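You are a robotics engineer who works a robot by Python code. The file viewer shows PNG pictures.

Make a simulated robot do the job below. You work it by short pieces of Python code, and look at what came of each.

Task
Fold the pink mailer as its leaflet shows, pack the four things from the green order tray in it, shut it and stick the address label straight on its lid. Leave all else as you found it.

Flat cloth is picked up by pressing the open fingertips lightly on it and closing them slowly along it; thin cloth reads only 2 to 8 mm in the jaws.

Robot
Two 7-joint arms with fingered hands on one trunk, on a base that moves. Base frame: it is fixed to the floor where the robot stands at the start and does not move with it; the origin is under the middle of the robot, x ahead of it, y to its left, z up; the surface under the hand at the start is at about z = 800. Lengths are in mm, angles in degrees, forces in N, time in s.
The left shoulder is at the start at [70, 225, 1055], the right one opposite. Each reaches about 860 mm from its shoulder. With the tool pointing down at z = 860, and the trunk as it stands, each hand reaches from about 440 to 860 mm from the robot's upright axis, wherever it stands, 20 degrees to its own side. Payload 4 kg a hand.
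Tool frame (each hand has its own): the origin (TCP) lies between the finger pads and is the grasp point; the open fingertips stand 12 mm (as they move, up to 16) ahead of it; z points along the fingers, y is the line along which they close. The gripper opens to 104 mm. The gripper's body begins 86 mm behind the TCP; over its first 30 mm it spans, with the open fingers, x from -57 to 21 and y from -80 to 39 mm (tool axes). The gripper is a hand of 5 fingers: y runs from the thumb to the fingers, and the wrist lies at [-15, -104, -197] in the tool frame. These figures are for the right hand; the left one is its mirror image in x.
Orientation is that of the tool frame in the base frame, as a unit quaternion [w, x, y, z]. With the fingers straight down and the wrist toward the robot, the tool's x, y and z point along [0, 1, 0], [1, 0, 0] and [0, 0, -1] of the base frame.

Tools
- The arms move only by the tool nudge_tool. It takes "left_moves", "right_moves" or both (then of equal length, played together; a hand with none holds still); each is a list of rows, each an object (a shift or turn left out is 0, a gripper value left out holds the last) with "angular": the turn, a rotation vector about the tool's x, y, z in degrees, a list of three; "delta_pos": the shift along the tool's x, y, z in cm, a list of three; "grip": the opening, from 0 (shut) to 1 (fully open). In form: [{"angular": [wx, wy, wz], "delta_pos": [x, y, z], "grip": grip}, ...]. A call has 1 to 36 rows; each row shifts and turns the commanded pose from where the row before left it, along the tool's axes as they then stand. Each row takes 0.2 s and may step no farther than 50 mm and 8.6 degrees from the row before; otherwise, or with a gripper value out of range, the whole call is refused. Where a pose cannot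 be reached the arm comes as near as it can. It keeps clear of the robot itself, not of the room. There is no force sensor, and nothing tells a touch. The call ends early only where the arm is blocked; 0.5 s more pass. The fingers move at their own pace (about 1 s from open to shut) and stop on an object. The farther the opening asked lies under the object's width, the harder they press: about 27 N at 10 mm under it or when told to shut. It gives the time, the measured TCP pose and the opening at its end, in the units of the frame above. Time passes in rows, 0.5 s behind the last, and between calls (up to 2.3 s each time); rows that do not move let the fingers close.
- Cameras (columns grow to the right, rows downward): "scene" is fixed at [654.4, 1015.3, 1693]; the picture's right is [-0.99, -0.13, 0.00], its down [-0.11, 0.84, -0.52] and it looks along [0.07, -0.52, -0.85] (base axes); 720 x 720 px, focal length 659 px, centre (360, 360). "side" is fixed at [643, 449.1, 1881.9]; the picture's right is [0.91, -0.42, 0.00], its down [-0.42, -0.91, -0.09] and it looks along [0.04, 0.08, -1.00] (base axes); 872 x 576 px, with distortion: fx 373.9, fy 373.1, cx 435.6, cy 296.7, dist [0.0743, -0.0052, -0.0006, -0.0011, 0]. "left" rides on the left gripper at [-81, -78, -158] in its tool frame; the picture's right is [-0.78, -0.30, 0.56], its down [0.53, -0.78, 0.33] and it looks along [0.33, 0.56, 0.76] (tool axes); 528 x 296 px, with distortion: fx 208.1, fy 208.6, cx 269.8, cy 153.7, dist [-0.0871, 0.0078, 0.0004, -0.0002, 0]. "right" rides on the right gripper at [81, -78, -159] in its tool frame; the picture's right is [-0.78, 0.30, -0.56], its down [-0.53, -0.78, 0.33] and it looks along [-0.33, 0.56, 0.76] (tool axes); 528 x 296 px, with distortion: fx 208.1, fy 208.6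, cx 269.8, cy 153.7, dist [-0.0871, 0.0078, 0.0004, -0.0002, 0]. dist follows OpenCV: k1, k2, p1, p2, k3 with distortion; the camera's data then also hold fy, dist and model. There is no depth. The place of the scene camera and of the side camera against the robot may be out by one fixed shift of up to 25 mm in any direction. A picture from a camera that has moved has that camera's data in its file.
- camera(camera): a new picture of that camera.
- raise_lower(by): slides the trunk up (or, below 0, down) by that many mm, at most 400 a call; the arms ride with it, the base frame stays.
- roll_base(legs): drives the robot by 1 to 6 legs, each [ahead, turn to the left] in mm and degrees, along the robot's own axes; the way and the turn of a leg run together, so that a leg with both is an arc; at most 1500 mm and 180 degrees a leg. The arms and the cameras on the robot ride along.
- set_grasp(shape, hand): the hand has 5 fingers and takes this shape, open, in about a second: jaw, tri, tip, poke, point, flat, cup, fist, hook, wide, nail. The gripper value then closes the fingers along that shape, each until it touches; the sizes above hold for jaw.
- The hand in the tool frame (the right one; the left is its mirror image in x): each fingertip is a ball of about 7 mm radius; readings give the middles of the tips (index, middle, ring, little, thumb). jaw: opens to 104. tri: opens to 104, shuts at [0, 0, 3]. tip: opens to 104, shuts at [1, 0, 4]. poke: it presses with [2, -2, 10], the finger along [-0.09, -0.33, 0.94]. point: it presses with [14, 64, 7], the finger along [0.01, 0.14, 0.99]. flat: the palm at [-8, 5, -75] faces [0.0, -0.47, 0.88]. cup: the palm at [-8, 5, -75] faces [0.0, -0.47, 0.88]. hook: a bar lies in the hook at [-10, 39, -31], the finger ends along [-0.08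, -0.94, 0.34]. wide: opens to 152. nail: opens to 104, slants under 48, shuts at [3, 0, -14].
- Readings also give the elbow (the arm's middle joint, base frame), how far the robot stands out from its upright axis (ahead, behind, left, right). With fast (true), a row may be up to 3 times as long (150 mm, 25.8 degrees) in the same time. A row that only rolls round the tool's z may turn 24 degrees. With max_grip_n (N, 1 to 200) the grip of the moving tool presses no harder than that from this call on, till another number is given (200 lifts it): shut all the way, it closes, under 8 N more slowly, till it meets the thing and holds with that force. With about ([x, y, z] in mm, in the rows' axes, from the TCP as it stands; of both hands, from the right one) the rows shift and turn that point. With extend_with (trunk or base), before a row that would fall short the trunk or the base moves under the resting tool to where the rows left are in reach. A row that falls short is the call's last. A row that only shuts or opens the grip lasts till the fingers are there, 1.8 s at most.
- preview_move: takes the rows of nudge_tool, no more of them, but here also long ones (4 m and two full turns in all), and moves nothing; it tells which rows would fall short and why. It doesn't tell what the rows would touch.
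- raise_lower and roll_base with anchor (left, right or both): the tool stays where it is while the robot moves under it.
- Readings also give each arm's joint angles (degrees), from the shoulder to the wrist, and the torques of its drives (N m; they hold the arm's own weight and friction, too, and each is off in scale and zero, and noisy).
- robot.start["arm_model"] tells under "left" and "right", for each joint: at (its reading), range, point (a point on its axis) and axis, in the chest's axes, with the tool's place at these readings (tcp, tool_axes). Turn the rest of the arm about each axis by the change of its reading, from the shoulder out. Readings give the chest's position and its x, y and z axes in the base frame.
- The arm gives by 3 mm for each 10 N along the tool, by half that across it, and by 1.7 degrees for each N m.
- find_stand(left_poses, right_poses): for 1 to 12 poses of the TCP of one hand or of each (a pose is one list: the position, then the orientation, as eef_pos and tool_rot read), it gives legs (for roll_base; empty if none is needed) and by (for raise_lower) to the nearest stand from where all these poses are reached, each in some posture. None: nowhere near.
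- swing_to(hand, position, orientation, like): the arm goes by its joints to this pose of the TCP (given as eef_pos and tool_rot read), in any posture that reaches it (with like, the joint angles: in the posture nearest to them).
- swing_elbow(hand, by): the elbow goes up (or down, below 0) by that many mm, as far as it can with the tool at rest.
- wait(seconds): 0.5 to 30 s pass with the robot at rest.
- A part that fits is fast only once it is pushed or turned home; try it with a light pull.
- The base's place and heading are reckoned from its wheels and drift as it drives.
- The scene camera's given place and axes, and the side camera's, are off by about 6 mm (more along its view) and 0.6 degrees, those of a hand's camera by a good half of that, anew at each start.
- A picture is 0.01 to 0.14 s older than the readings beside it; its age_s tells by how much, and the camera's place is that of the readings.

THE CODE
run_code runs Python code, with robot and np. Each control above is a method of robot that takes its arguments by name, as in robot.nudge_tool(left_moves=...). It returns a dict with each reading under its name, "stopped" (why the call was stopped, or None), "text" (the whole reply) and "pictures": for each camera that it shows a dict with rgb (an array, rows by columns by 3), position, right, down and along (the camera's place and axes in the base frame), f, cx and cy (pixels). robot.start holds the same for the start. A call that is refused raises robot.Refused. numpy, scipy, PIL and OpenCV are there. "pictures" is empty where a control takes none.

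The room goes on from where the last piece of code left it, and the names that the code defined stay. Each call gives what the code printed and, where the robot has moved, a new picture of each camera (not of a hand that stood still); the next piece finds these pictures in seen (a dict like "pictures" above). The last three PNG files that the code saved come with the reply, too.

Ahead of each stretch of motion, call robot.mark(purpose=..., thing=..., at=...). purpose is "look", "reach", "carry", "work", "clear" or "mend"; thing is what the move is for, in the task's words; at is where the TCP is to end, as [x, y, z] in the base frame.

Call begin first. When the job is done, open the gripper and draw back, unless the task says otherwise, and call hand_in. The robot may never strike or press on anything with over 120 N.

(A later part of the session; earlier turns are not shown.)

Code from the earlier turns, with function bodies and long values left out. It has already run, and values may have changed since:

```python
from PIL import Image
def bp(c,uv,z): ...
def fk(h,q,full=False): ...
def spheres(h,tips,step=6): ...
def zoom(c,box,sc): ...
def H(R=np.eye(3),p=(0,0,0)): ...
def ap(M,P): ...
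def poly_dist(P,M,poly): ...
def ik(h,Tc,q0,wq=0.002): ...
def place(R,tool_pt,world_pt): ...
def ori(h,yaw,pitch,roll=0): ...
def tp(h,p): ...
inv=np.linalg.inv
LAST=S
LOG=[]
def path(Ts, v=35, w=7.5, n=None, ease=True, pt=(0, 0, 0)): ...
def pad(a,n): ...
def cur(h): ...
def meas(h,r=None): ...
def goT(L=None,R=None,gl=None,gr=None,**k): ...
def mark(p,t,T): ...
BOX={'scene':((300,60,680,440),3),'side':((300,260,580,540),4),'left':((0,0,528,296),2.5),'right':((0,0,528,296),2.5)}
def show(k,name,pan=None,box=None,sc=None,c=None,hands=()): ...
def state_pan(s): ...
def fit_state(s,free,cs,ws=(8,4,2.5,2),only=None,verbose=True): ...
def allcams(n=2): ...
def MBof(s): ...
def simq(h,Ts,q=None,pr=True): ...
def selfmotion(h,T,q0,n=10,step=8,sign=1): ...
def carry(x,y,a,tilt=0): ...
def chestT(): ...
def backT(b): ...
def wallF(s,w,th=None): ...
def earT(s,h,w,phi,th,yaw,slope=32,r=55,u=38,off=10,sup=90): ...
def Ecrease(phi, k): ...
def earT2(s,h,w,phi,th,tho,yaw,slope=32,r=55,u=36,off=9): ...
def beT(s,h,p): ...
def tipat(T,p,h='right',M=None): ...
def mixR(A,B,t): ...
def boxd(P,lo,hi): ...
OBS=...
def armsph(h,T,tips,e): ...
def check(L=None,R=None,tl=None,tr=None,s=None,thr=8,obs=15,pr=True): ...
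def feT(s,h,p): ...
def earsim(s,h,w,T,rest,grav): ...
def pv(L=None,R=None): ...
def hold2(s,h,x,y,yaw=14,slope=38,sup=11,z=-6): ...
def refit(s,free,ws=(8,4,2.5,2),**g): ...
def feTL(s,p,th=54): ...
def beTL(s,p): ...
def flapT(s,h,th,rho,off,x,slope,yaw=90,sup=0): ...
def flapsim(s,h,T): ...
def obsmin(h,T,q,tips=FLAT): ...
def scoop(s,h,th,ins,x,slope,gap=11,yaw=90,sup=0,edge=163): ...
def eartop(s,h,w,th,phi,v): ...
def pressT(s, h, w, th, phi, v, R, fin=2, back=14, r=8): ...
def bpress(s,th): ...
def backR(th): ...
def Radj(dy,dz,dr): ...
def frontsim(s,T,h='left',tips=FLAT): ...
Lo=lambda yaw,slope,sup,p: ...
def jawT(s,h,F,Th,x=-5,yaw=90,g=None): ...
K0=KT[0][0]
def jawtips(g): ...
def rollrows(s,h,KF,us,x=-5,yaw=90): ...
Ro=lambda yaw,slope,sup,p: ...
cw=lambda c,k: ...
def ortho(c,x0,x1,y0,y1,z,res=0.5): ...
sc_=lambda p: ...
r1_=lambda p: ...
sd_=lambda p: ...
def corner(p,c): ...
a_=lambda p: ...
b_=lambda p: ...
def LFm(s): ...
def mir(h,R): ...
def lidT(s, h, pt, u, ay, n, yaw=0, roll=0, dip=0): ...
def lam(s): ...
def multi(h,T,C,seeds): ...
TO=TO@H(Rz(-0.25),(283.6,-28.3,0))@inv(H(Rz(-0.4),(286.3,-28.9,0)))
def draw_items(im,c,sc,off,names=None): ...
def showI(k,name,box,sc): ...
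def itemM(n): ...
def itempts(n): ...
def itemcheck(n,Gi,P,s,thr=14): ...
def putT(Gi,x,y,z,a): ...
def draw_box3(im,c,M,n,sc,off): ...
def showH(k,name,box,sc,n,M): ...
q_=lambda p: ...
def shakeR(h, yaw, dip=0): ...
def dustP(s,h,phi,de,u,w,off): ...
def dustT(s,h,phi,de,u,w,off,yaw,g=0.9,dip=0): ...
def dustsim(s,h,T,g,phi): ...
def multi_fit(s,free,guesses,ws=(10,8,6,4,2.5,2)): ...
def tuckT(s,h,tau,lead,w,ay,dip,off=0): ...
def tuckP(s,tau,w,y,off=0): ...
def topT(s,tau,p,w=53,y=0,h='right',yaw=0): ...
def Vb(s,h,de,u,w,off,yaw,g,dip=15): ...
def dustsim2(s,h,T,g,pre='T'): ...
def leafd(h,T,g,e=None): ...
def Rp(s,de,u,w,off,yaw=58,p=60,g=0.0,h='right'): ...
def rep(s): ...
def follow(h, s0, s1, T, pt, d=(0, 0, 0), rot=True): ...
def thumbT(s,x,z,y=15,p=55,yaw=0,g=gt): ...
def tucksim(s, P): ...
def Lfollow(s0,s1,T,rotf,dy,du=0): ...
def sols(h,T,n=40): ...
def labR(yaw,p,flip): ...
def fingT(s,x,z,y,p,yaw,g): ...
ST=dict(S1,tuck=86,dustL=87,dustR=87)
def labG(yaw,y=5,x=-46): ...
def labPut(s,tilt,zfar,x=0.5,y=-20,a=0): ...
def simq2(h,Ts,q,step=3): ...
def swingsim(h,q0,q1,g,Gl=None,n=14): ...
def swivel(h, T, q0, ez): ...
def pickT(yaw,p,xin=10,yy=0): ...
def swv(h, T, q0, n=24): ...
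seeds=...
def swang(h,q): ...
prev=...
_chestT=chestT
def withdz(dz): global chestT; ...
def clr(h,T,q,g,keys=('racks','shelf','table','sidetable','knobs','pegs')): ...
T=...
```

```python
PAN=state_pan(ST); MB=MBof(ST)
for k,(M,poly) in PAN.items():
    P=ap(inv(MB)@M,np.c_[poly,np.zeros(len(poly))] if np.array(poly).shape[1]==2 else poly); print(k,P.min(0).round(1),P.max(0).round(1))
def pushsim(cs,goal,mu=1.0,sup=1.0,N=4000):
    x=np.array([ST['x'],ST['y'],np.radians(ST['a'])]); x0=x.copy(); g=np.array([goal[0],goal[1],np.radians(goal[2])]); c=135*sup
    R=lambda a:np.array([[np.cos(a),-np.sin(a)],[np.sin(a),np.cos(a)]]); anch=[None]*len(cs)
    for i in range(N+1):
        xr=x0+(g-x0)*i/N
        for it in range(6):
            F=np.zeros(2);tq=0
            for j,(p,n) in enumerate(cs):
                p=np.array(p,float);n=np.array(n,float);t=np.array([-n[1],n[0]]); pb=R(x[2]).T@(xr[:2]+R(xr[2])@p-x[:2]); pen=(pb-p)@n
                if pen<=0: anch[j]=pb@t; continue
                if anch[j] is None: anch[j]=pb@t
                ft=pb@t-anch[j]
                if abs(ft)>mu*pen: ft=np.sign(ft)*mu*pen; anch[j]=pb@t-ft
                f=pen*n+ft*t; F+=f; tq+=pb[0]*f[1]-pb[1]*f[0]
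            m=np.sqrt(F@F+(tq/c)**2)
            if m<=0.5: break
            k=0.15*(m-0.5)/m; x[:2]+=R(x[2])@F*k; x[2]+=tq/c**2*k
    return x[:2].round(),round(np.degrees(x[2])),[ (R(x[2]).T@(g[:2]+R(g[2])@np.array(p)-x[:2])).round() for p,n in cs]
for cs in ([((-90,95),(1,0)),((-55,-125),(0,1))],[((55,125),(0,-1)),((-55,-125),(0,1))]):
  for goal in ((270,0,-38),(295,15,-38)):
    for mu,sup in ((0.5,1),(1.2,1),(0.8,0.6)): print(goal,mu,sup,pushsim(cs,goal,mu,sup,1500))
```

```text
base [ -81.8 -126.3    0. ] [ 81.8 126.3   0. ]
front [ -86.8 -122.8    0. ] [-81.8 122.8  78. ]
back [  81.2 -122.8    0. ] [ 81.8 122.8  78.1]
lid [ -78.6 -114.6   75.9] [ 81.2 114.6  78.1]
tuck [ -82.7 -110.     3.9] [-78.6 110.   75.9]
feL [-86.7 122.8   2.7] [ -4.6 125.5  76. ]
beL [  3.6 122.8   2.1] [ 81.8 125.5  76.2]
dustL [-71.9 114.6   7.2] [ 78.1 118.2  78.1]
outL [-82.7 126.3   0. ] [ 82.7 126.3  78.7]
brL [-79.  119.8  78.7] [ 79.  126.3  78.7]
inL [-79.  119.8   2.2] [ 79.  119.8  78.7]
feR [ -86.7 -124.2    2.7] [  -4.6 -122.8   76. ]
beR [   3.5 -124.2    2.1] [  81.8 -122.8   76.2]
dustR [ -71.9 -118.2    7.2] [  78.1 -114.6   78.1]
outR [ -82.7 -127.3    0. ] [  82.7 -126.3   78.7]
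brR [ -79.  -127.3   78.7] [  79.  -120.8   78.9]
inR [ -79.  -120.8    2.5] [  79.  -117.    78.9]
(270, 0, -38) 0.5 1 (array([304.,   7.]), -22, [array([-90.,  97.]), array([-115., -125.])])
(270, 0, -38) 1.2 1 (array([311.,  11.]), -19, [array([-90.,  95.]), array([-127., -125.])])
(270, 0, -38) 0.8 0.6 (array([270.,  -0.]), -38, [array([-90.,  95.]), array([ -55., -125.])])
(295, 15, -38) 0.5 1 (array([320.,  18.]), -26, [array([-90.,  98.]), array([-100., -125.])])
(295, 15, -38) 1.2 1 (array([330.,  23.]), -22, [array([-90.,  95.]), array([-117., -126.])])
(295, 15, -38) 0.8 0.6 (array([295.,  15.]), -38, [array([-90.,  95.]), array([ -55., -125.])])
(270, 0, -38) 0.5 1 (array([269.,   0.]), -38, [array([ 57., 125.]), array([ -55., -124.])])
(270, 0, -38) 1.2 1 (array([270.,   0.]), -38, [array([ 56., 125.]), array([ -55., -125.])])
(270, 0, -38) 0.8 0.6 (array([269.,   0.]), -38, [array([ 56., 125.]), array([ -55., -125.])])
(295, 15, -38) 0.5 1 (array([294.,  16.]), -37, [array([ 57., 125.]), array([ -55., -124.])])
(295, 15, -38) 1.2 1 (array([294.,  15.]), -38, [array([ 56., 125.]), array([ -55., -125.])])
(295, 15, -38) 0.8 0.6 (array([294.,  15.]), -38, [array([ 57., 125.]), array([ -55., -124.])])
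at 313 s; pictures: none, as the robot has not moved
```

```python
def gapto(h,T,g,s,keys=None):
    sp,tag=spheres(h,jawtips(g),4); P=ap(T,sp[:,:3]); best=(999,)
    for k,(M,poly) in state_pan(s).items():
        if keys and k not in keys: continue
        d=poly_dist(P,M,poly)-sp[:,3]
        if d.min()<best[0]: best=(d.min(),k,str(tag[d.argmin()]),ap(inv(MBof(s)),P[d.argmin()]).round().tolist())
    return best
def wallT(h,s,head,gap,g=0.3,p=38,xb=None,z=52):
    sg=1 if h=='left' else -1; xb=(48 if h=='left' else -52) if xb is None else xb
    R=ori(h,-sg*head,p); y=150.
    for i in range(4):
        T=place(R,tp(h,jawtips(g)[0]),ap(MBof(s),(xb,sg*y,z))); y-=gapto(h,T,g,s,['outL','outR','brL','brR'])[0]-gap
    return place(R,tp(h,jawtips(g)[0]),ap(MBof(s),(xb,sg*y,z)))
G1=dict(x=278,y=15,a=-36)
def stf(f): 
    s=dict(ST)
    for k in G1: s[k]=ST[k]+(G1[k]-ST[k])*f
    return s
hl=lambda f:-58-26*f; hr=lambda f:45-15*f
for f in (0,0.5,1):
    s=stf(f); A=wallT('left',s,hl(f),1); B=wallT('right',s,hr(f),1)
    print(f,A[:3,3].round(),gapto('left',A,0.3,s),B[:3,3].round(),gapto('right',B,0.3,s), 'leaf',leafd('left',A,0.3))
A0=wallT('left',ST,hl(0),7); B0=wallT('right',ST,hr(0),7)
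R0=cur('right'); R0m=meas('right'); print(R0[:3,3].round(1),R0m[:3,3].round(1))
Rp=path([R0,H(np.eye(3),(-3,-3,22))@R0,H(np.eye(3),(-8,-5,62))@B0,H(np.eye(3),(2,-6,30))@B0,B0],v=28)
Lp=path([cur('left'),H(np.eye(3),(-6,16,70))@A0,A0],v=28,n=len(Rp))
print(len(Rp),len(Lp))
gs=list(np.interp(np.arange(len(Rp)),[0,3,6],[0.46,0.46,0.3]))
check(Lp,Rp,tl=[jawtips(g) for g in gs],tr=[jawtips(g) for g in gs],s=ST,thr=6,obs=-100)
fs=np.r_[0.02,np.linspace(0.06,0.96,11),1.0]
TL_=[wallT('left',stf(f),hl(f),1.0) for f in fs]; TR_=[wallT('right',stf(f),hr(f),1.0) for f in fs]
check(Lp+TL_,Rp+TR_,tl=jawtips(0.3),tr=jawtips(0.3),obs=-100)
print(pv(Lp+TL_,Rp+TR_))
```

```text
0 [252. 122.  42.] (np.float64(0.9999999999999893), 'outL', 'M2', [65.0, 137.0, 71.0]) [ 243. -206.   42.] (np.float64(1.000000000000007), 'outR', 'I2', [-56.0, -137.0, 68.0]) leaf (144, 'wrist')
0.5 [334. 134.  42.] (np.float64(1.0000000000000018), 'outL', 'I3', [48.0, 135.0, 52.0]) [ 184. -157.   42.] (np.float64(0.9999999999999982), 'outR', 'I3', [-52.0, -136.0, 52.0]) leaf (43, 'wrist')
1 [400. 117.  42.] (np.float64(0.9999999999999947), 'outL', 'I3', [48.0, 135.0, 52.0]) [142. -79.  42.] (np.float64(1.0000000000000053), 'outR', 'I3', [-52.0, -136.0, 52.0]) leaf (-41, 'wrist')
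[174.1 -56.5  70.1] [174.5 -58.1  71. ]
11 11
end q {'left': [11, 47, -26, 99, 112, -35, -71], 'right': [16, 59, -43, 106, -57, 9, 108]}
22  l:IK3
23  l:IK8
end q {'left': [67, 12, -36, 3, 115, -88, -113], 'right': [27, 49, -81, 129, -41, -49, 84]}
left hand would fall short: row 24 (row 24: the arm is stretched; short by 7.0 mm and 1.0 degrees; the last pose is in reach with the trunk moved by -50.0 mm; with extend_with the robot looks for a place from which the rows are in reach)
left fingertips at the last pose, as now bent (base frame): [[831.0, 289.0, 858.0], [847.0, 285.0, 858.0], [863.0, 283.0, 861.0], [880.0, 284.0, 872.0], [849.0, 336.0, 820.0]]
right fingertips at the last pose, as now bent (base frame): [[558.0, 233.0, 858.0], [561.0, 216.0, 858.0], [561.0, 199.0, 862.0], [558.0, 184.0, 873.0], [510.0, 219.0, 820.0]]
False
at 313 s; pictures: scene, side
```

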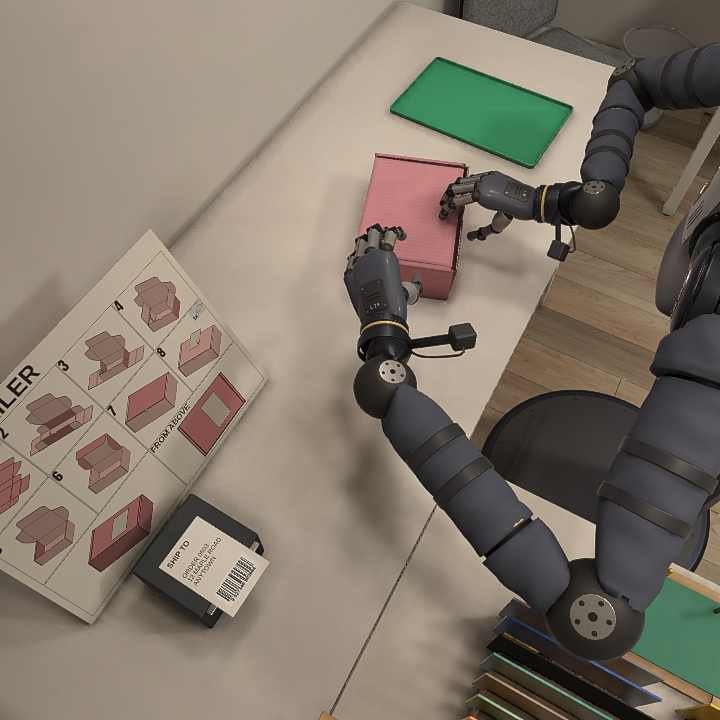

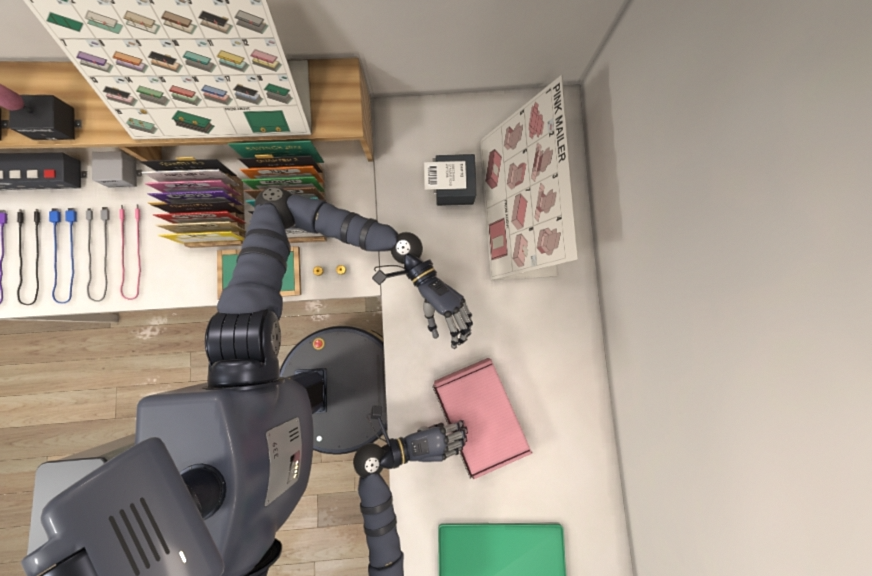

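```python
G1=dict(x=268,y=0,a=-36)
hl=lambda f:-50-2*f; hr=lambda f:32-8*f
WL=lambda s,f,gap:wallT('left',s,hl(f),gap,xb=42,p=36); WR=lambda s,f,gap:wallT('right',s,hr(f),gap,xb=-50,p=32)
for f in (0,0.5,1):
    s=stf(f); A=WL(s,f,1); B=WR(s,f,1)
    print(f,A[:3,3].round(),gapto('left',A,0.3,s),B[:3,3].round(),gapto('right',B,0.3,s), 'leaf',leafd('left',A,0.3), ap(A,tp('left',jawtips(0.3)[4])).round())
A0=WL(ST,0,7); B0=WR(ST,0,7)
Rp=path([R0,H(np.eye(3),(-3,-3,22))@R0,H(np.eye(3),(-8,0,62))@B0,H(np.eye(3),(2,-5,30))@B0,B0],v=28)
Lp=path([cur('left'),H(np.eye(3),(-6,16,70))@A0,A0],v=28,n=len(Rp))
gs=list(np.interp(np.arange(len(Rp)),[0,3,6],[0.46,0.46,0.3]))
check(Lp,Rp,tl=[jawtips(g) for g in gs],tr=[jawtips(g) for g in gs],s=ST,thr=6,obs=-100)
TL_=[WL(stf(f),f,1.0) for f in fs]; TR_=[WR(stf(f),f,1.0) for f in fs]
simq('left',Lp+TL_); simq('right',Rp+TR_)
print([round(gapto('right',T,g,ST)[0]) for T,g in zip(Rp,gs)],[round(gapto('left',T,g,ST)[0]) for T,g in zip(Lp,gs)])
```

```text
0 [243. 120.  43.] (np.float64(0.999999999999984), 'outL', 'I3', [42.0, 135.0, 52.0]) [ 241. -204.   44.] (np.float64(0.9999999999999929), 'outR', 'I2', [-55.0, -138.0, 77.0]) leaf (170, 'palm') [232. 133.  27.]
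0.5 [315. 127.  43.] (np.float64(1.0000000000000018), 'outL', 'I3', [42.0, 135.0, 52.0]) [ 177. -164.   44.] (np.float64(1.0000000000000124), 'outR', 'I2', [-52.0, -137.0, 68.0]) leaf (111, 'wrist') [304. 140.  27.]
1 [374. 105.  43.] (np.float64(0.9999999999999805), 'outL', 'I2', [39.0, 137.0, 68.0]) [131. -95.  44.] (np.float64(0.9999999999999929), 'outR', 'I2', [-52.0, -137.0, 68.0]) leaf (80, 'wrist') [363. 119.  27.]
end q {'left': [12, 54, -35, 107, 101, -18, -54], 'right': [50, 66, -87, 116, -30, -22, 98]}
   ([-5, 63, -3, 116, 139, -37, -45], [-186, 489, 229], 0)
   ([10, 63, -23, 115, 116, -26, -46], [-147, 486, 232], 0)
   ([14, 58, -36, 111, 98, -18, -46], [-132, 469, 207], 0)
   ([14, 52, -36, 105, 100, -19, -53], [-126, 449, 181], 0)
   ([21, 46, -35, 94, 104, -27, -59], [-92, 422, 165], 0)
   ([29, 39, -36, 83, 105, -32, -63], [-53, 393, 159], 0)
   ([33, 35, -37, 77, 105, -34, -64], [-31, 373, 158], 0)
   ([48, 30, -94, 130, -26, -93, 86], [12, -407, 182], 0)
   ([57, 58, -94, 135, -18, -57, 88], [-48, -526, 275], 0)
   ([58, 69, -91, 120, -21, -22, 92], [-90, -556, 308], 0)
   ([50, 65, -88, 118, -30, -25, 97], [-88, -547, 281], 0)
   ([46, 64, -90, 127, -31, -38, 94], [-91, -544, 268], 0)
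   ([42, 57, -93, 133, -32, -54, 89], [-76, -521, 233], 0)
   ([39, 49, -94, 134, -33, -64, 86], [-62, -493, 202], 0)
[14, 18, 19, 19, 16, 13, 17, 25, 16, 10, 7] [147, 132, 117, 102, 85, 65, 45, 28, 14, 9, 7]
at 313 s; pictures: none, as the robot has not moved
```

```python
mark('reach','pink mailer',A0)
r=goT(Lp,Rp,gl=gs,gr=gs)
K=allcams(2)
s2=fit_state(dict(ST),['x','y','a','lid','back'],list(K.values()),4) if 0 else None
print(ST, BOX)
show('scene','a.png',box=(320,110,560,350),sc=4,c=K['scene']); show('side','b.png',box=(390,320,570,520),sc=5,c=K['side']); Image.fromarray(np.vstack([zoom(K['left'],(0,0,528,296),1.8),zoom(K['right'],(0,0,528,296),1.8)])).save('c.png')
```

```text
{'x': 256.90781164239354, 'y': -41.305240855361816, 'a': 19.280567731087103, 'front': 86.31109855050688, 'feR': 89, 'feL': 88, 'back': 90.46657824862672, 'lid': 90.31700790687054, 'beR': 89, 'beL': 88, 'tuck': 86, 'dustR': 87, 'dustL': 87, 'outL': 90, 'inL': 180, 'outR': 89.26208773252888, 'inR': 177.85361844100683, 'roll': 0, 'z': 0.9, 'pitch': 0} {'scene': ((300, 60, 680, 440), 3), 'side': ((330, 280, 610, 560), 3), 'left': ((0, 0, 528, 296), 2.5), 'right': ((0, 0, 528, 296), 2.5)}
at 316 s; pictures: scene, right, left, side, a.png, b.png, c.png
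```

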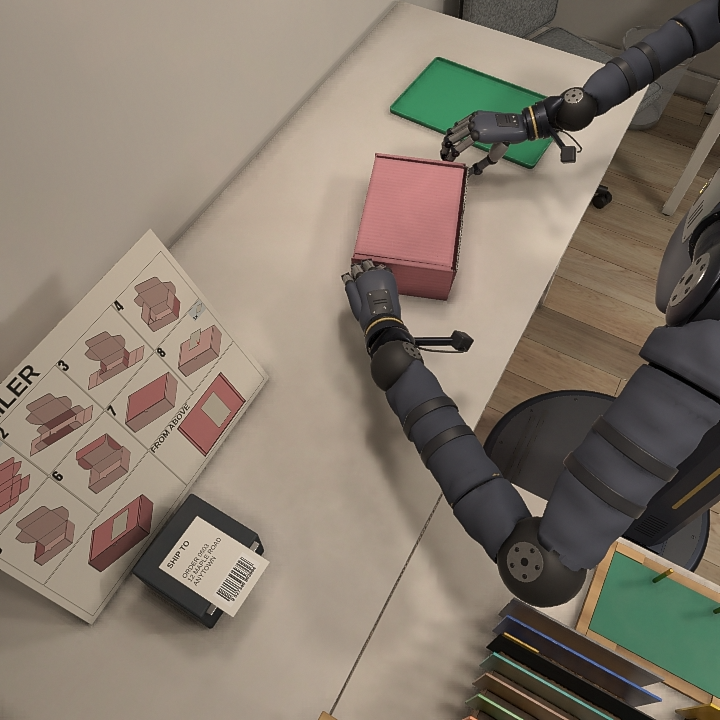

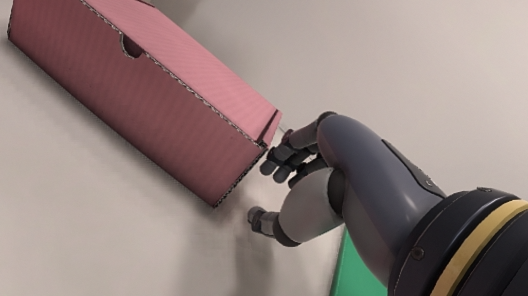

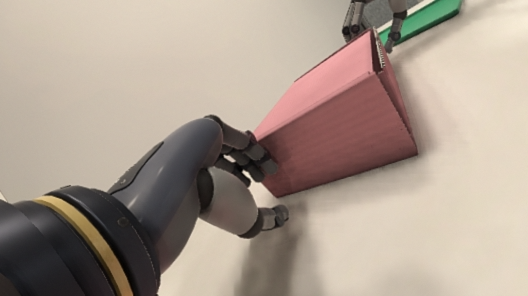

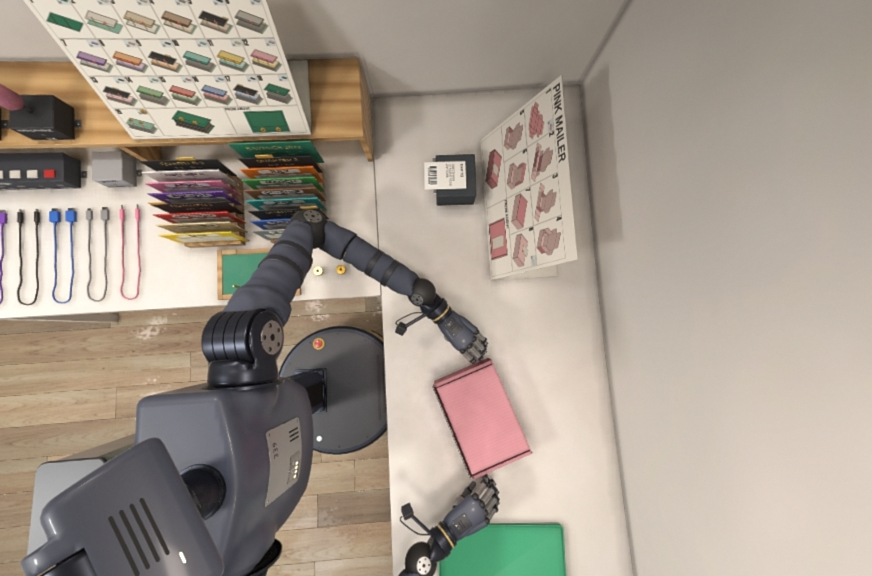

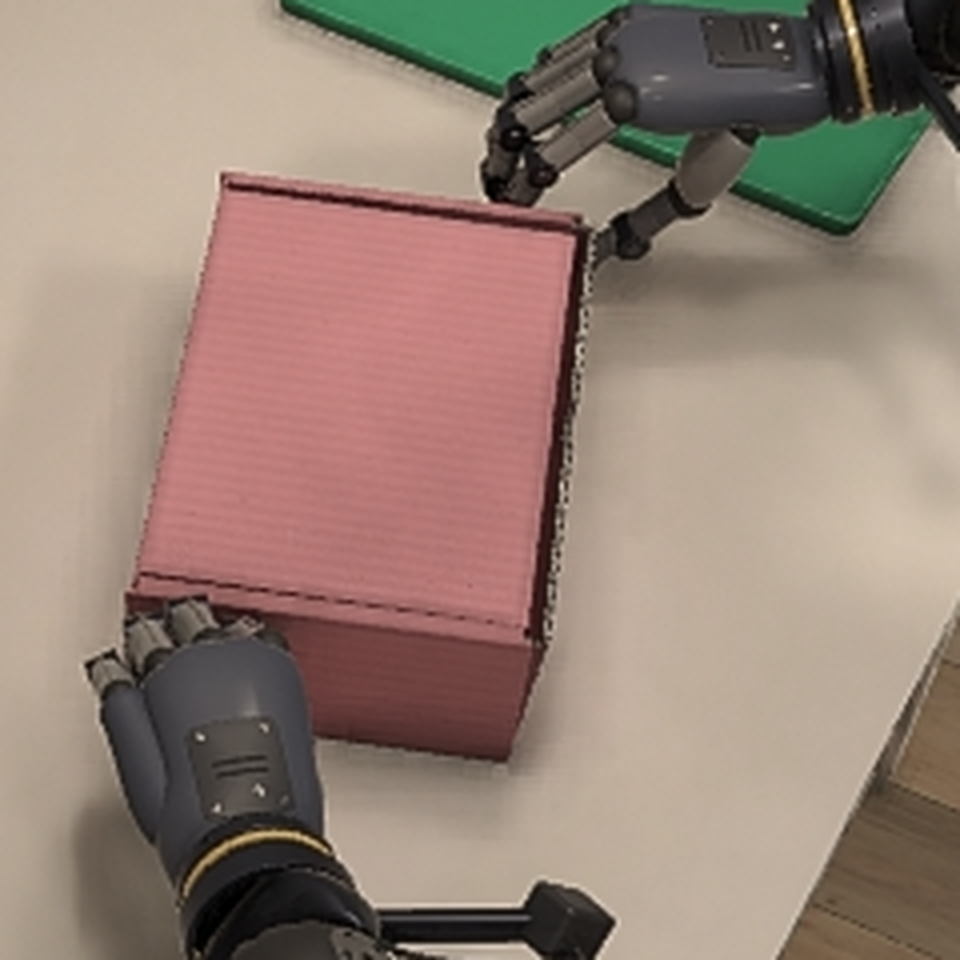

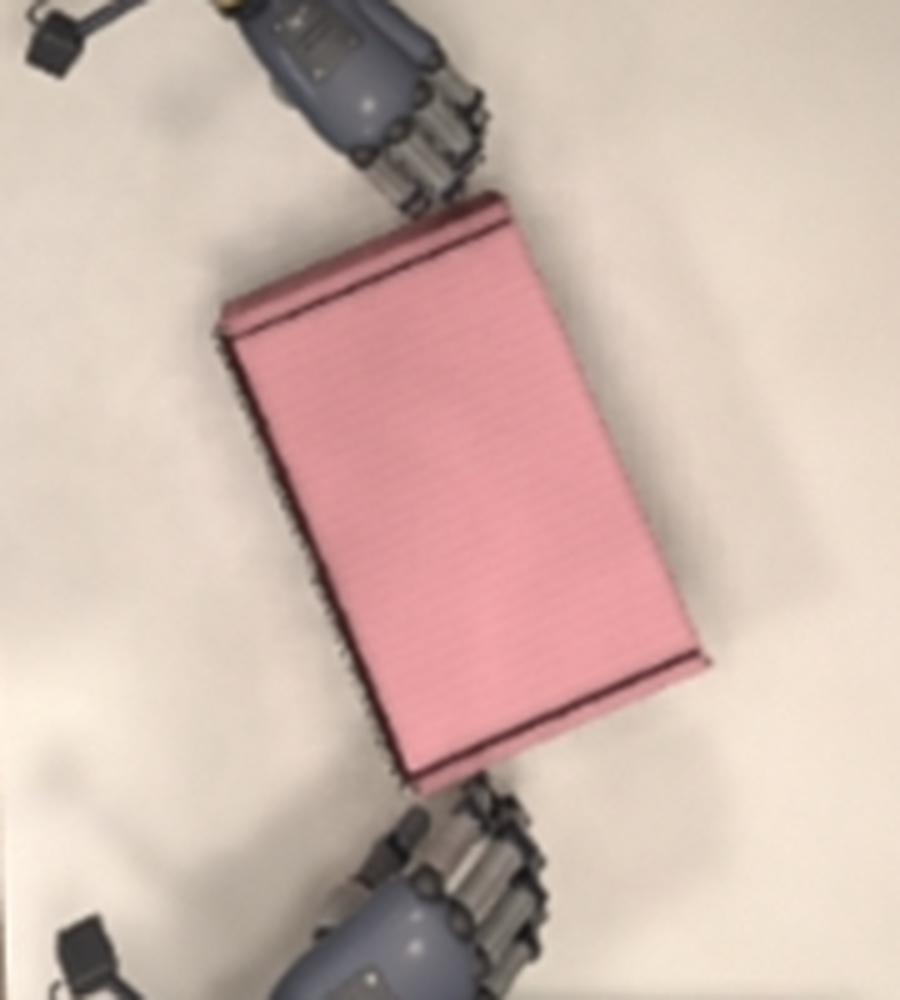

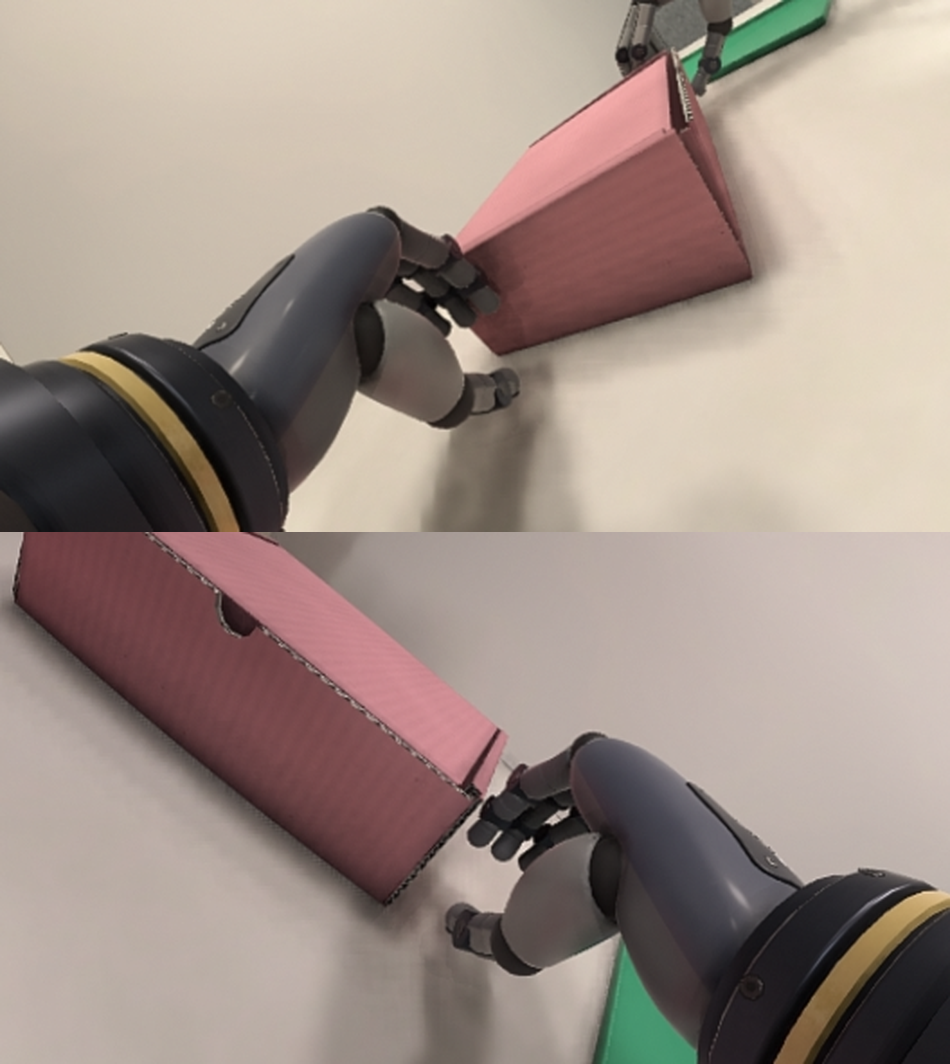

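```python
E=ap(inv(TO),LAST['left_elbow']); print(E.round(),LAST['left_joint angles'],LAST['right_joint angles'],boxd(E[None],*OBS['racks']))
Image.fromarray(np.hstack([zoom(K0['scene'] if 'scene' in K0 else K['scene'],(440,540,680,720),3),zoom(K['scene'],(440,540,680,720),3)])).save('a.png')
Image.fromarray(np.hstack([zoom(K0['side'],(200,130,370,300),4),zoom(K['side'],(200,130,370,300),4)])).save('b.png')
s2=fit_state(ST,['x','y','a','lid','front'],list(K.values()),(3,2,2),only=['lid','front','outL','outR','brL','brR','base','back']); print(lam(s2))
```

```text
[-138.  454.  182.] [10.4, 53.3, -33.8, 108.1, 98.7, -18.4, -52.1] [49.2, 65.9, -86.6, 116.0, -30.4, -21.5, 97.5] [35.80768028]
Traceback (most recent call last):
  File "code211", line 3, in <module>
    Image.fromarray(np.hstack([zoom(K0['side'],(200,130,370,300),4),zoom(K['side'],(200,130,370,300),4)])).save('b.png')
                                    ~~^^^^^^^^
IndexError: only integers, slices (`:`), ellipsis (`...`), numpy.newaxis (`None`) and integer or boolean arrays are valid indices
at 316 s; pictures: a.png
```

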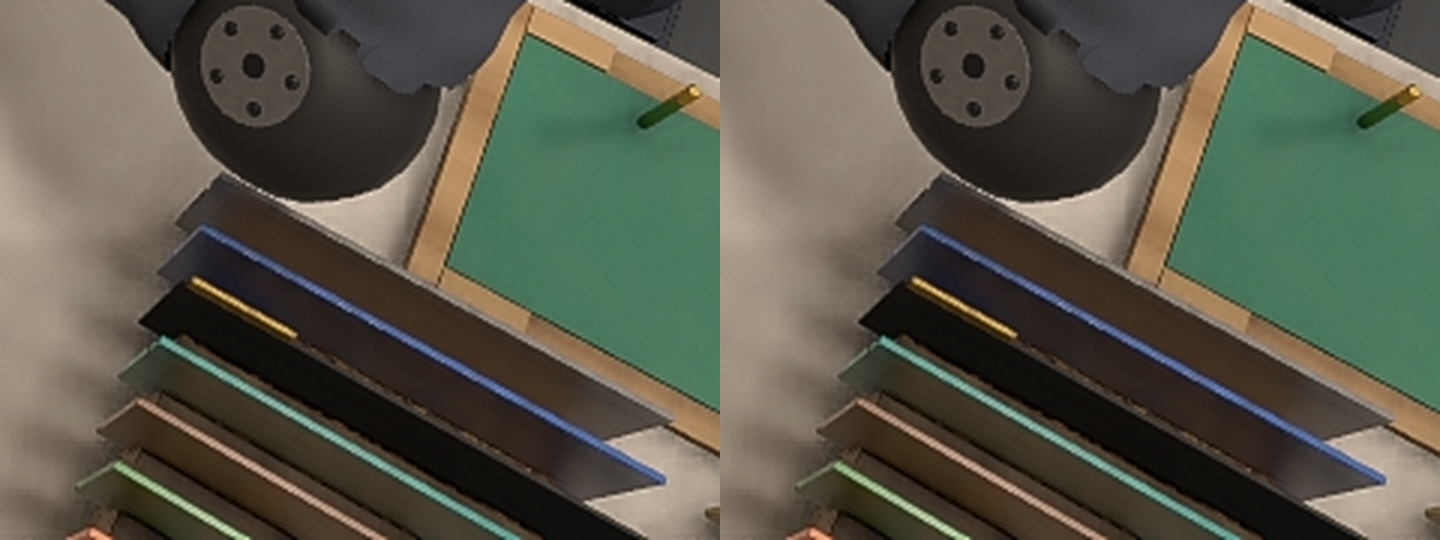

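```python
P0=robot.start['pictures']; print(P0.keys())
Image.fromarray(np.hstack([zoom(P0['scene'],(440,540,680,720),3),zoom(K['scene'],(440,540,680,720),3)])).save('a.png')
Image.fromarray(np.hstack([zoom(P0['side'],(200,130,370,300),4),zoom(K['side'],(200,130,370,300),4)])).save('b.png')
a_=bp(K['scene'],np.array([440+222/3,540+175/3]),140); b_=bp(K['scene'],np.array([440+672/3,540+420/3]),140); print(a_,b_)
t=np.clip((E-a_)@(b_-a_)/((b_-a_)@(b_-a_)),0,1); print('elbow to card edge',np.linalg.norm(E-a_-t*(b_-a_)), 'elbow radius',(440-172)/3/2/659*np.dot(E-K['scene']['position'],K['scene']['along']))
s2=fit_state(ST,['x','y','a','lid','front'],list(K.values()),(3,2,2),only=['lid','front','outL','outR','brL','brR','base','back']); print(lam(s2))
```

```text
dict_keys(['scene', 'right', 'left', 'side'])
[-132.2605005   491.67908088  140.        ] [-301.74125192  492.51870267  140.        ]
elbow to card edge 56.12299254200451 elbow radius 48.60769569690945
{'x': (257.6, 0.1), 'y': (-42.6, 0.1), 'a': (19.3, 0.1), 'lid': (90.1, 0.1), 'front': (86.7, 0.2)} n [269, 313, 265, 274] med 0.29
-0.545417952716349
at 316 s; pictures: a.png, b.png
```

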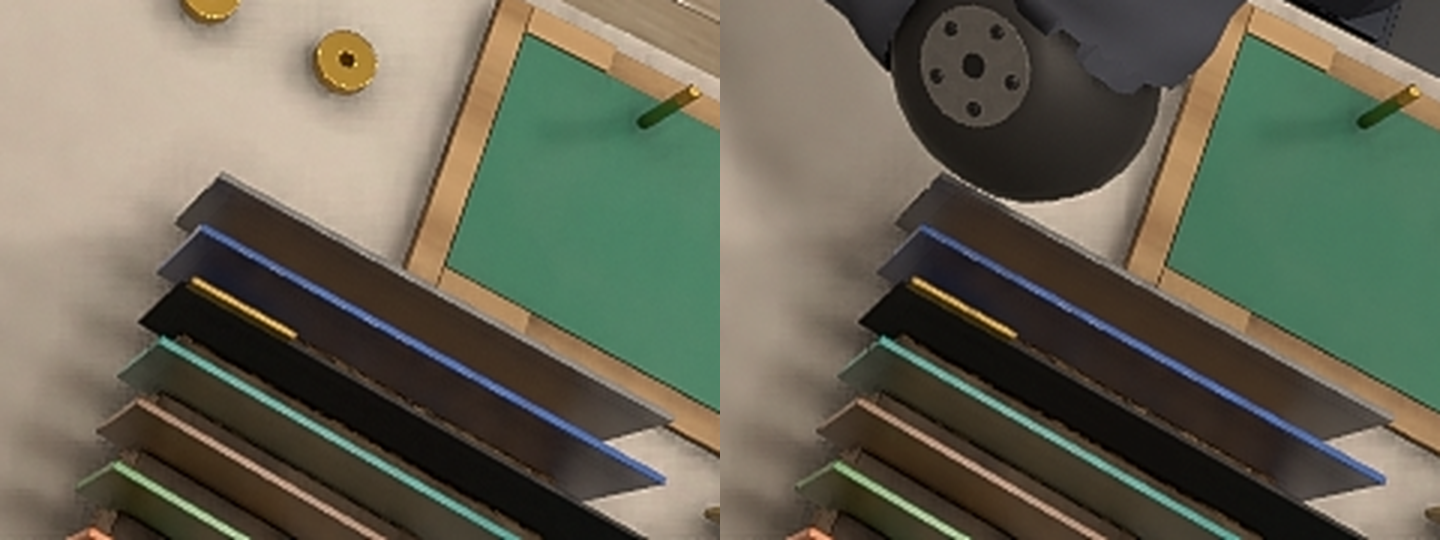

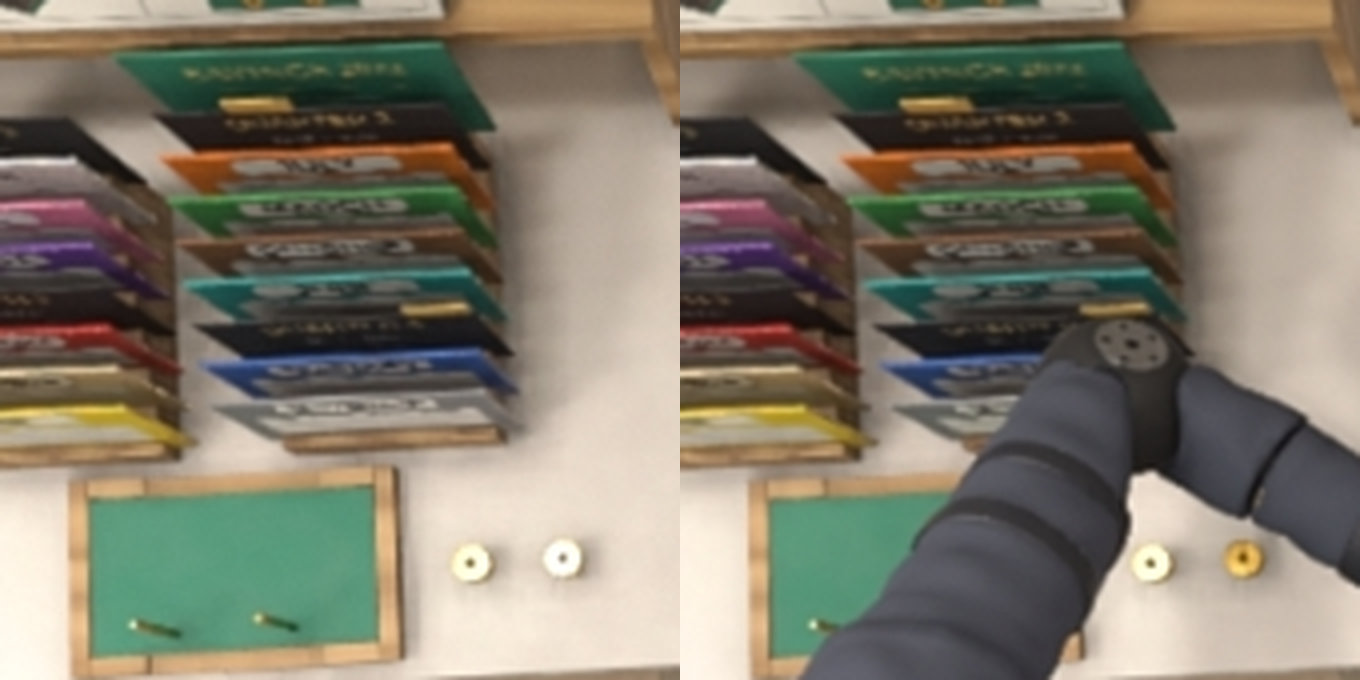

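```python
OBS['racks']=(np.array([-520,485,0]),np.array([-131,700,143]))
ST=s2
fs=np.array([0.01,0.05,0.12,0.21,0.31,0.41,0.51,0.61,0.71,0.81,0.90,0.97,1.0])
TL_=[WL(stf(f),f,1.5) for f in fs]; TR_=[WR(stf(f),f,1.5) for f in fs]
q=np.array(LAST['left_joint angles'],float); C=chestT(); ds=[]
for T in TL_:
    q,e,pts=ik('left',inv(C)@T,q); ds.append(round(float(boxd(ap(C,pts[3])[None],*OBS['racks'])[0])))
print(ds)
if ds[0]>=50 and min(ds)>=ds[0]-1:
    mark('carry','pink mailer',TL_[-1])
    r=goT(TL_,TR_)
    K=allcams(2)
    ST=fit_state(stf(1),['x','y','a'],list(K.values()),(10,6,3,2),only=['lid','front','outL','outR','brL','brR','base','back'])
    ST=fit_state(ST,['x','y','a','lid','front'],list(K.values()),(2,2),only=['lid','front','outL','outR','brL','brR','base','back']); print(lam(ST))
    print(LAST['left_joint angles'],LAST['right_joint angles'],ap(inv(TO),LAST['left_elbow']))
```

```text
[51, 51, 53, 58, 67, 77, 89, 101, 114, 127, 139, 148, 152]
{'x': (265.6, 0.1), 'y': (3.1, 0.1), 'a': (-35.5, 0.1)} n [269, 284, 173, 309] med 0.46
{'x': (265.6, 0.1), 'y': (3.0, 0.1), 'a': (-35.5, 0.1), 'lid': (90.3, 0.1), 'front': (87.6, 0.3)} n [273, 287, 164, 308] med 0.48
-0.7315435353804816
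[32.0, 34.9, -35.5, 78.3, 103.5, -34.9, -63.1] [39.0, 49.7, -93.4, 134.5, -32.7, -63.8, 85.5] [-33.98001248 374.45432347 153.9       ]
at 319 s; pictures: scene, right, left, side
```

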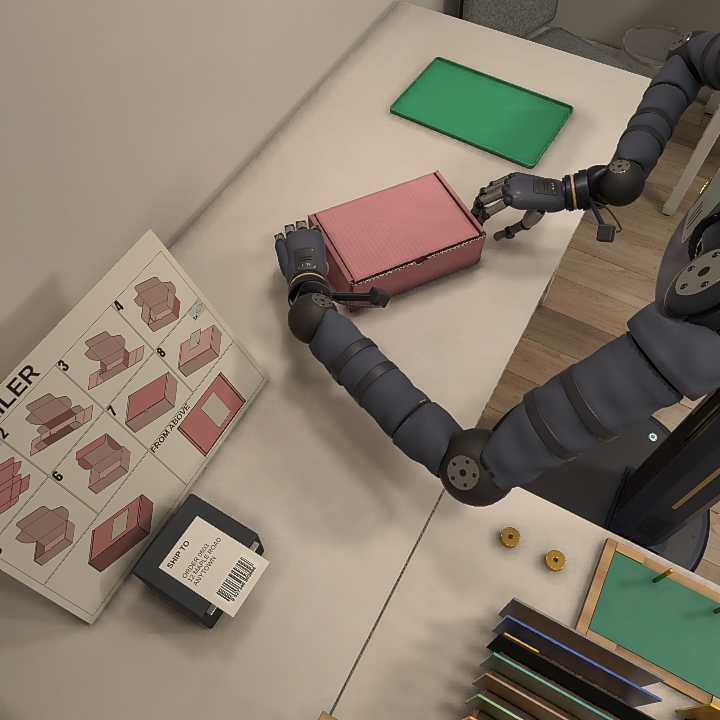

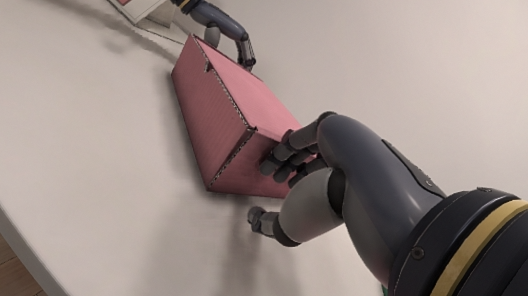

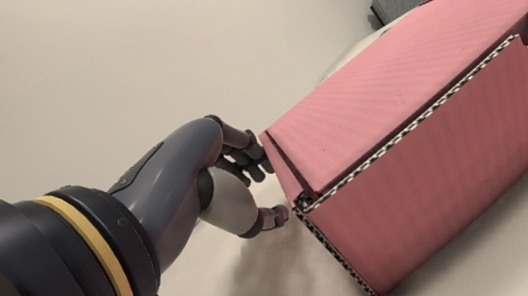

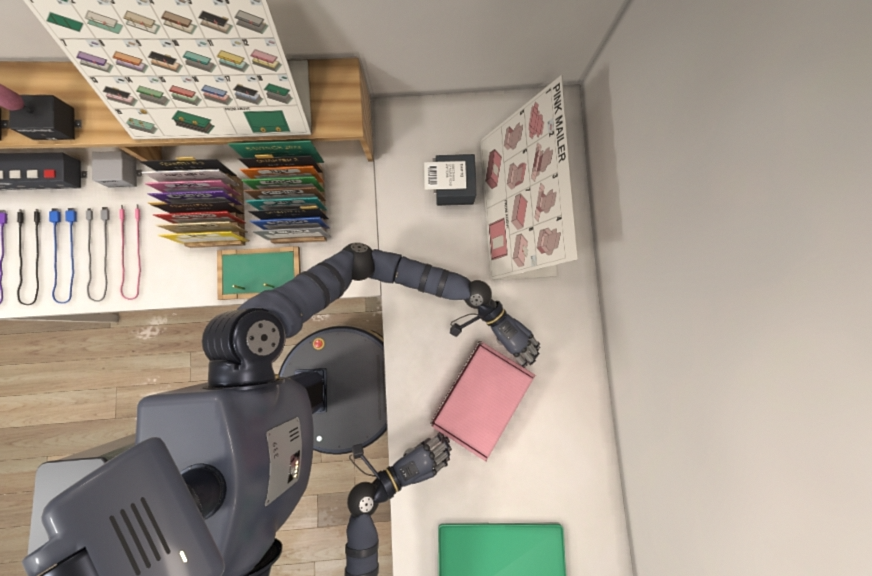

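```python
MB=MBof(ST); OBS['box']=(np.array([120,-150,0]),np.array([410,155,80]))
PK=pickT(-22,48,9.5,-6); PRE=H(np.eye(3),(-8,-4,62))@PK
print(PK[:3,3].round(1),PRE[:3,3].round(1))
nL=ap(H(MB[:3,:3]),(0,1,0)); L0=cur('left'); R0=cur('right')
LU=H(np.eye(3),(-30,50,85))@L0; LU[:3,:3]=ori('left',44,40)
Lp=path([L0,H(np.eye(3),nL*9+[0,0,8])@L0,LU],v=30)
qU=simq('left',Lp)
for ph in (-145,-155):
    _,qP,e,E=swv('left',PRE,np.array([10,100,-75,100,120,50,-10.]),(ph,))[0]; print(ph,qP.round(),e,E.round())
    qk=simq('left',path([PRE,PK],v=10),qP,pr=False); print('  pick',qk.round(),round(swang('left',qk)),clr('left',PK,qk,0.8))
swingsim('left',qU,qP,0.8)
```

```text
[159.  611.5  75.7] [151.  607.5 137.7]
   ([33, 35, -35, 77, 104, -36, -63], [-28, 375, 158], 0)
   ([32, 38, -34, 81, 103, -34, -59], [-36, 389, 164], 0)
   ([31, 42, -34, 87, 102, -31, -54], [-48, 407, 173], 0)
   ([29, 48, -34, 94, 99, -26, -46], [-65, 430, 186], 0)
   ([28, 50, -34, 98, 97, -24, -42], [-75, 441, 194], 0)
   ([28, 50, -34, 98, 97, -24, -42], [-75, 441, 194], 0)
-145 [ 22. 108. -80. 105. 116.  55. -10.] 1.2443577320450028e-13 [-218.  517.  456.]
  pick [ 20.  97. -82.  96. 114.  58. -10.] -146 {'racks': (20, 'fore'), 'shelf': (73, 'wrist'), 'table': (30, 'T3'), 'sidetable': (80, 'wrist'), 'knobs': (140, 'cam'), 'pegs': (266, 'fore')}
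-155 [ -1. 110. -65. 105. 120.  62.  -5.] 1.4702701003919473e-12 [-181.  512.  475.]
  pick [ -2.  98. -63.  96. 117.  61.  -8.] -150 {'racks': (23, 'fore'), 'shelf': (73, 'wrist'), 'table': (30, 'T3'), 'sidetable': (80, 'wrist'), 'knobs': (140, 'cam'), 'pegs': (269, 'fore')}
0.0 [345. 156. 128.] {'racks': (28, 'upper'), 'box': (22, 'T3')}
0.08 [340. 185. 110.] {'racks': (20, 'upper'), 'box': (44, 'T3')}
0.15 [333. 215.  93.] {'racks': (24, 'upper'), 'table': (53, 'T3'), 'box': (48, 'I3')}
0.23 [324. 248.  79.] {'racks': (38, 'upper'), 'table': (39, 'T3'), 'leaf': (41, 'L2')}
0.31 [313. 283.  67.] {'racks': (53, 'fore'), 'table': (28, 'T3'), 'leaf': (13, 'L3')}
0.38 [301. 319.  57.] {'table': (19, 'T3'), 'leaf': (9, 'R3')}
0.46 [286. 356.  51.] {'table': (13, 'T3'), 'leaf': (20, 'R3')}
0.54 [270. 394.  49.] {'table': (10, 'T3'), 'leaf': (35, 'M3')}
0.62 [252. 432.  51.] {'table': (12, 'T3'), 'leaf': (53, 'M3')}
0.69 [233. 471.  58.] {'disp': (32, 'L3'), 'table': (18, 'T3')}
0.77 [213. 508.  70.] {'disp': (19, 'R3'), 'table': (29, 'T3')}
0.85 [192. 544.  87.] {'disp': (15, 'T3'), 'table': (45, 'T3')}
0.92 [171. 577. 110.] {'racks': (53, 'fore'), 'disp': (22, 'T3')}
1.0 [151. 607. 138.] {'racks': (43, 'wrist'), 'disp': (47, 'T3')}
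at 319 s; pictures: none, as the robot has not moved
```

```python
PRE=H(np.eye(3),(-8,-4,75))@PK
_,qP,e,E=swv('left',PRE,np.array([10,100,-75,100,120,50,-10.]),(-155,))[0]; print(qP.round(),E.round())
for pos,yaw,p in (((300,215,235),35,50),((290,240,260),25,55)):
    LU=H(ori('left',yaw,p),pos)
    Lp=path([L0,H(np.eye(3),nL*9+[0,0,10])@L0,H(np.eye(3),nL*22+[-15,10,80])@L0,LU],v=40)
    print(pos,len(Lp)); qU=simq('left',Lp)
    swingsim('left',qU,qP,0.8,n=11)
```

```text
[  0. 112. -66. 106. 120.  62.  -5.] [-183.  508.  486.]
(300, 215, 235) 8
   ([34, 36, -35, 78, 104, -36, -62], [-28, 377, 160], 0)
   ([35, 39, -36, 82, 103, -37, -56], [-27, 394, 175], 0)
   ([37, 43, -36, 86, 102, -37, -51], [-29, 410, 191], 0)
   ([35, 47, -34, 93, 100, -32, -45], [-47, 429, 199], 0)
   ([31, 53, -32, 100, 98, -26, -39], [-70, 451, 211], 0)
   ([27, 59, -29, 107, 96, -19, -32], [-97, 473, 229], 0)
   ([20, 67, -26, 113, 94, -10, -25], [-128, 496, 258], 0)
   ([17, 71, -24, 116, 94, -6, -22], [-141, 505, 276], 0)
   ([17, 71, -24, 116, 94, -6, -22], [-141, 505, 276], 0)
0.0 [300. 215. 235.] {}
0.1 [298. 237. 211.] {}
0.2 [294. 264. 188.] {}
0.3 [287. 296. 166.] {}
0.4 [278. 332. 147.] {}
0.5 [265. 373. 131.] {}
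0.6 [249. 418. 121.] {}
0.7 [229. 465. 117.] {}
0.8 [206. 513. 120.] {'disp': (43, 'T3')}
0.9 [180. 561. 131.] {'disp': (22, 'T3')}
1.0 [151. 607. 151.] {'racks': (51, 'wrist'), 'disp': (54, 'T3')}
(290, 240, 260) 9
   ([34, 36, -35, 78, 104, -36, -62], [-28, 377, 160], 0)
   ([35, 39, -36, 82, 102, -37, -56], [-27, 394, 175], 0)
   ([37, 43, -36, 87, 102, -37, -51], [-30, 410, 191], 0)
   ([34, 48, -34, 94, 98, -30, -43], [-49, 431, 199], 0)
   ([32, 53, -33, 101, 93, -23, -34], [-71, 453, 213], 0)
   ([28, 60, -32, 108, 82, -15, -18], [-95, 474, 233], 0)
   ([17, 61, -19, 115, 63, -14, 0], [-126, 481, 227], 0)
   ([4, 59, -4, 121, 53, -16, 9], [-161, 476, 208], 0)
   ([-1, 57, 2, 123, 50, -16, 11], [-175, 472, 200], 0)
   ([-1, 57, 2, 123, 50, -16, 11], [-175, 472, 200], 0)
0.0 [290. 240. 260.] {'racks': (-2, 'upper')}
0.1 [282. 221. 239.] {'racks': (22, 'upper')}
0.2 [274. 216. 216.] {'racks': (49, 'upper')}
0.3 [267. 223. 193.] {}
0.4 [261. 244. 170.] {}
0.5 [255. 278. 149.] {}
0.6 [247. 325. 130.] {}
0.7 [235. 384. 118.] {}
0.8 [216. 453. 115.] {}
0.9 [188. 529. 125.] {'disp': (31, 'T3')}
1.0 [151. 607. 151.] {'racks': (51, 'wrist'), 'disp': (54, 'T3')}
at 319 s; pictures: none, as the robot has not moved
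```

```python
LU=H(ori('left',35,50),(300,215,235))
Lp=path([L0,H(np.eye(3),nL*9+[0,0,10])@L0,H(np.eye(3),nL*22+[-15,10,80])@L0,LU],v=36)
RW=MB@H(ori('right',80,6),(38,-100,150))
Rp=path([R0,H(np.eye(3),-nL*9+[0,0,10])@R0,H(np.eye(3),-nL*20+[8,-8,75])@R0,RW],v=36,n=len(Lp))
Lp=pad(Lp,len(Rp)); print(len(Lp),len(Rp))
gr_=list(np.interp(np.arange(len(Rp)),[3,6],[0.3,0.42]))
check(Lp,Rp,tl=jawtips(0.3),tr=[jawtips(g) for g in gr_],s=ST,thr=5,obs=12); simq('right',Rp)
```

```text
8 8
0  l:box/T2:-10 r:box/I3:-8
1  l:box/T3:-8 r:IK7 r:box/T3:4
2  r:IK38
3  r:IK32
end q {'left': [17, 71, -24, 116, 94, -6, -22], 'right': [83, 46, -90, 117, 61, -50, 34]}
   ([40, 52, -93, 138, -32, -64, 85], [-66, -503, 210], 0)
   ([44, 56, -91, 143, -25, -66, 82], [-66, -517, 232], 7)
   ([48, 57, -89, 143, -18, -66, 79], [-61, -524, 249], 38)
   ([56, 58, -87, 143, 0, -62, 73], [-47, -527, 276], 32)
   ([66, 58, -86, 142, 19, -58, 64], [-28, -524, 301], 0)
   ([74, 55, -87, 134, 37, -53, 53], [-5, -514, 324], 0)
   ([81, 49, -89, 122, 54, -50, 40], [23, -494, 344], 0)
   ([83, 46, -90, 117, 61, -50, 34], [36, -483, 351], 0)
   ([83, 46, -90, 117, 61, -50, 34], [36, -483, 351], 0)
at 319 s; pictures: none, as the robot has not moved
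```

```python
xB=MB[:3,0]
W1=H(np.eye(3),-nL*8+xB*6+[0,0,4])@R0
W2=H(ori('right',32,20),R0[:3,3]-nL*22+xB*52+[0,0,62])
Rp=path([R0,W1,W2,RW],v=34,n=len(Lp)); Lp=pad(Lp,len(Rp)); print(len(Rp))
gr_=list(np.interp(np.arange(len(Rp)),[3,6],[0.3,0.42]))
OBS.pop('box',None)
check(Lp,Rp,tl=jawtips(0.3),tr=[jawtips(g) for g in gr_],s=ST,thr=7,obs=12); simq('right',Rp)
```

```text
8
end q {'left': [17, 71, -24, 116, 94, -6, -22], 'right': [87, 46, -95, 117, 61, -47, 36]}
   ([40, 52, -93, 136, -31, -62, 86], [-67, -505, 212], 0)
   ([47, 58, -92, 139, -18, -57, 81], [-66, -525, 248], 0)
   ([56, 62, -91, 140, -1, -52, 74], [-62, -538, 283], 0)
   ([65, 62, -91, 138, 15, -49, 66], [-50, -539, 308], 0)
   ([73, 60, -92, 135, 30, -47, 57], [-31, -532, 327], 0)
   ([81, 56, -94, 129, 44, -47, 48], [-6, -518, 345], 0)
   ([86, 49, -95, 121, 57, -47, 40], [25, -494, 361], 0)
   ([87, 46, -95, 117, 61, -47, 36], [37, -482, 367], 0)
   ([87, 46, -95, 117, 61, -47, 36], [37, -482, 367], 0)
at 319 s; pictures: none, as the robot has not moved
```

```python
mark('clear','pink mailer',LU)
r=goT(Lp,Rp,gr=gr_)
qU=np.array(LAST['left_joint angles'],float); print(qU,ap(inv(TO),LAST['left_elbow']).round())
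swingsim('left',qU,qP,0.3,n=11)
```

```text
[ 17.1  72.  -24.6 116.4  91.2  -5.3 -19.2] [-140.  510.  281.]
0.0 [297. 213. 236.] {}
0.1 [295. 235. 212.] {}
0.2 [291. 261. 189.] {}
0.3 [285. 293. 168.] {}
0.4 [276. 329. 149.] {}
0.5 [264. 371. 133.] {}
0.6 [248. 415. 123.] {}
0.7 [229. 463. 118.] {}
0.8 [206. 512. 120.] {'disp': (46, 'T3')}
0.9 [180. 560. 131.] {'disp': (31, 'T3')}
1.0 [151. 607. 150.] {'racks': (50, 'wrist'), 'disp': (57, 'T3')}
at 321 s; pictures: scene, right, left, side
```

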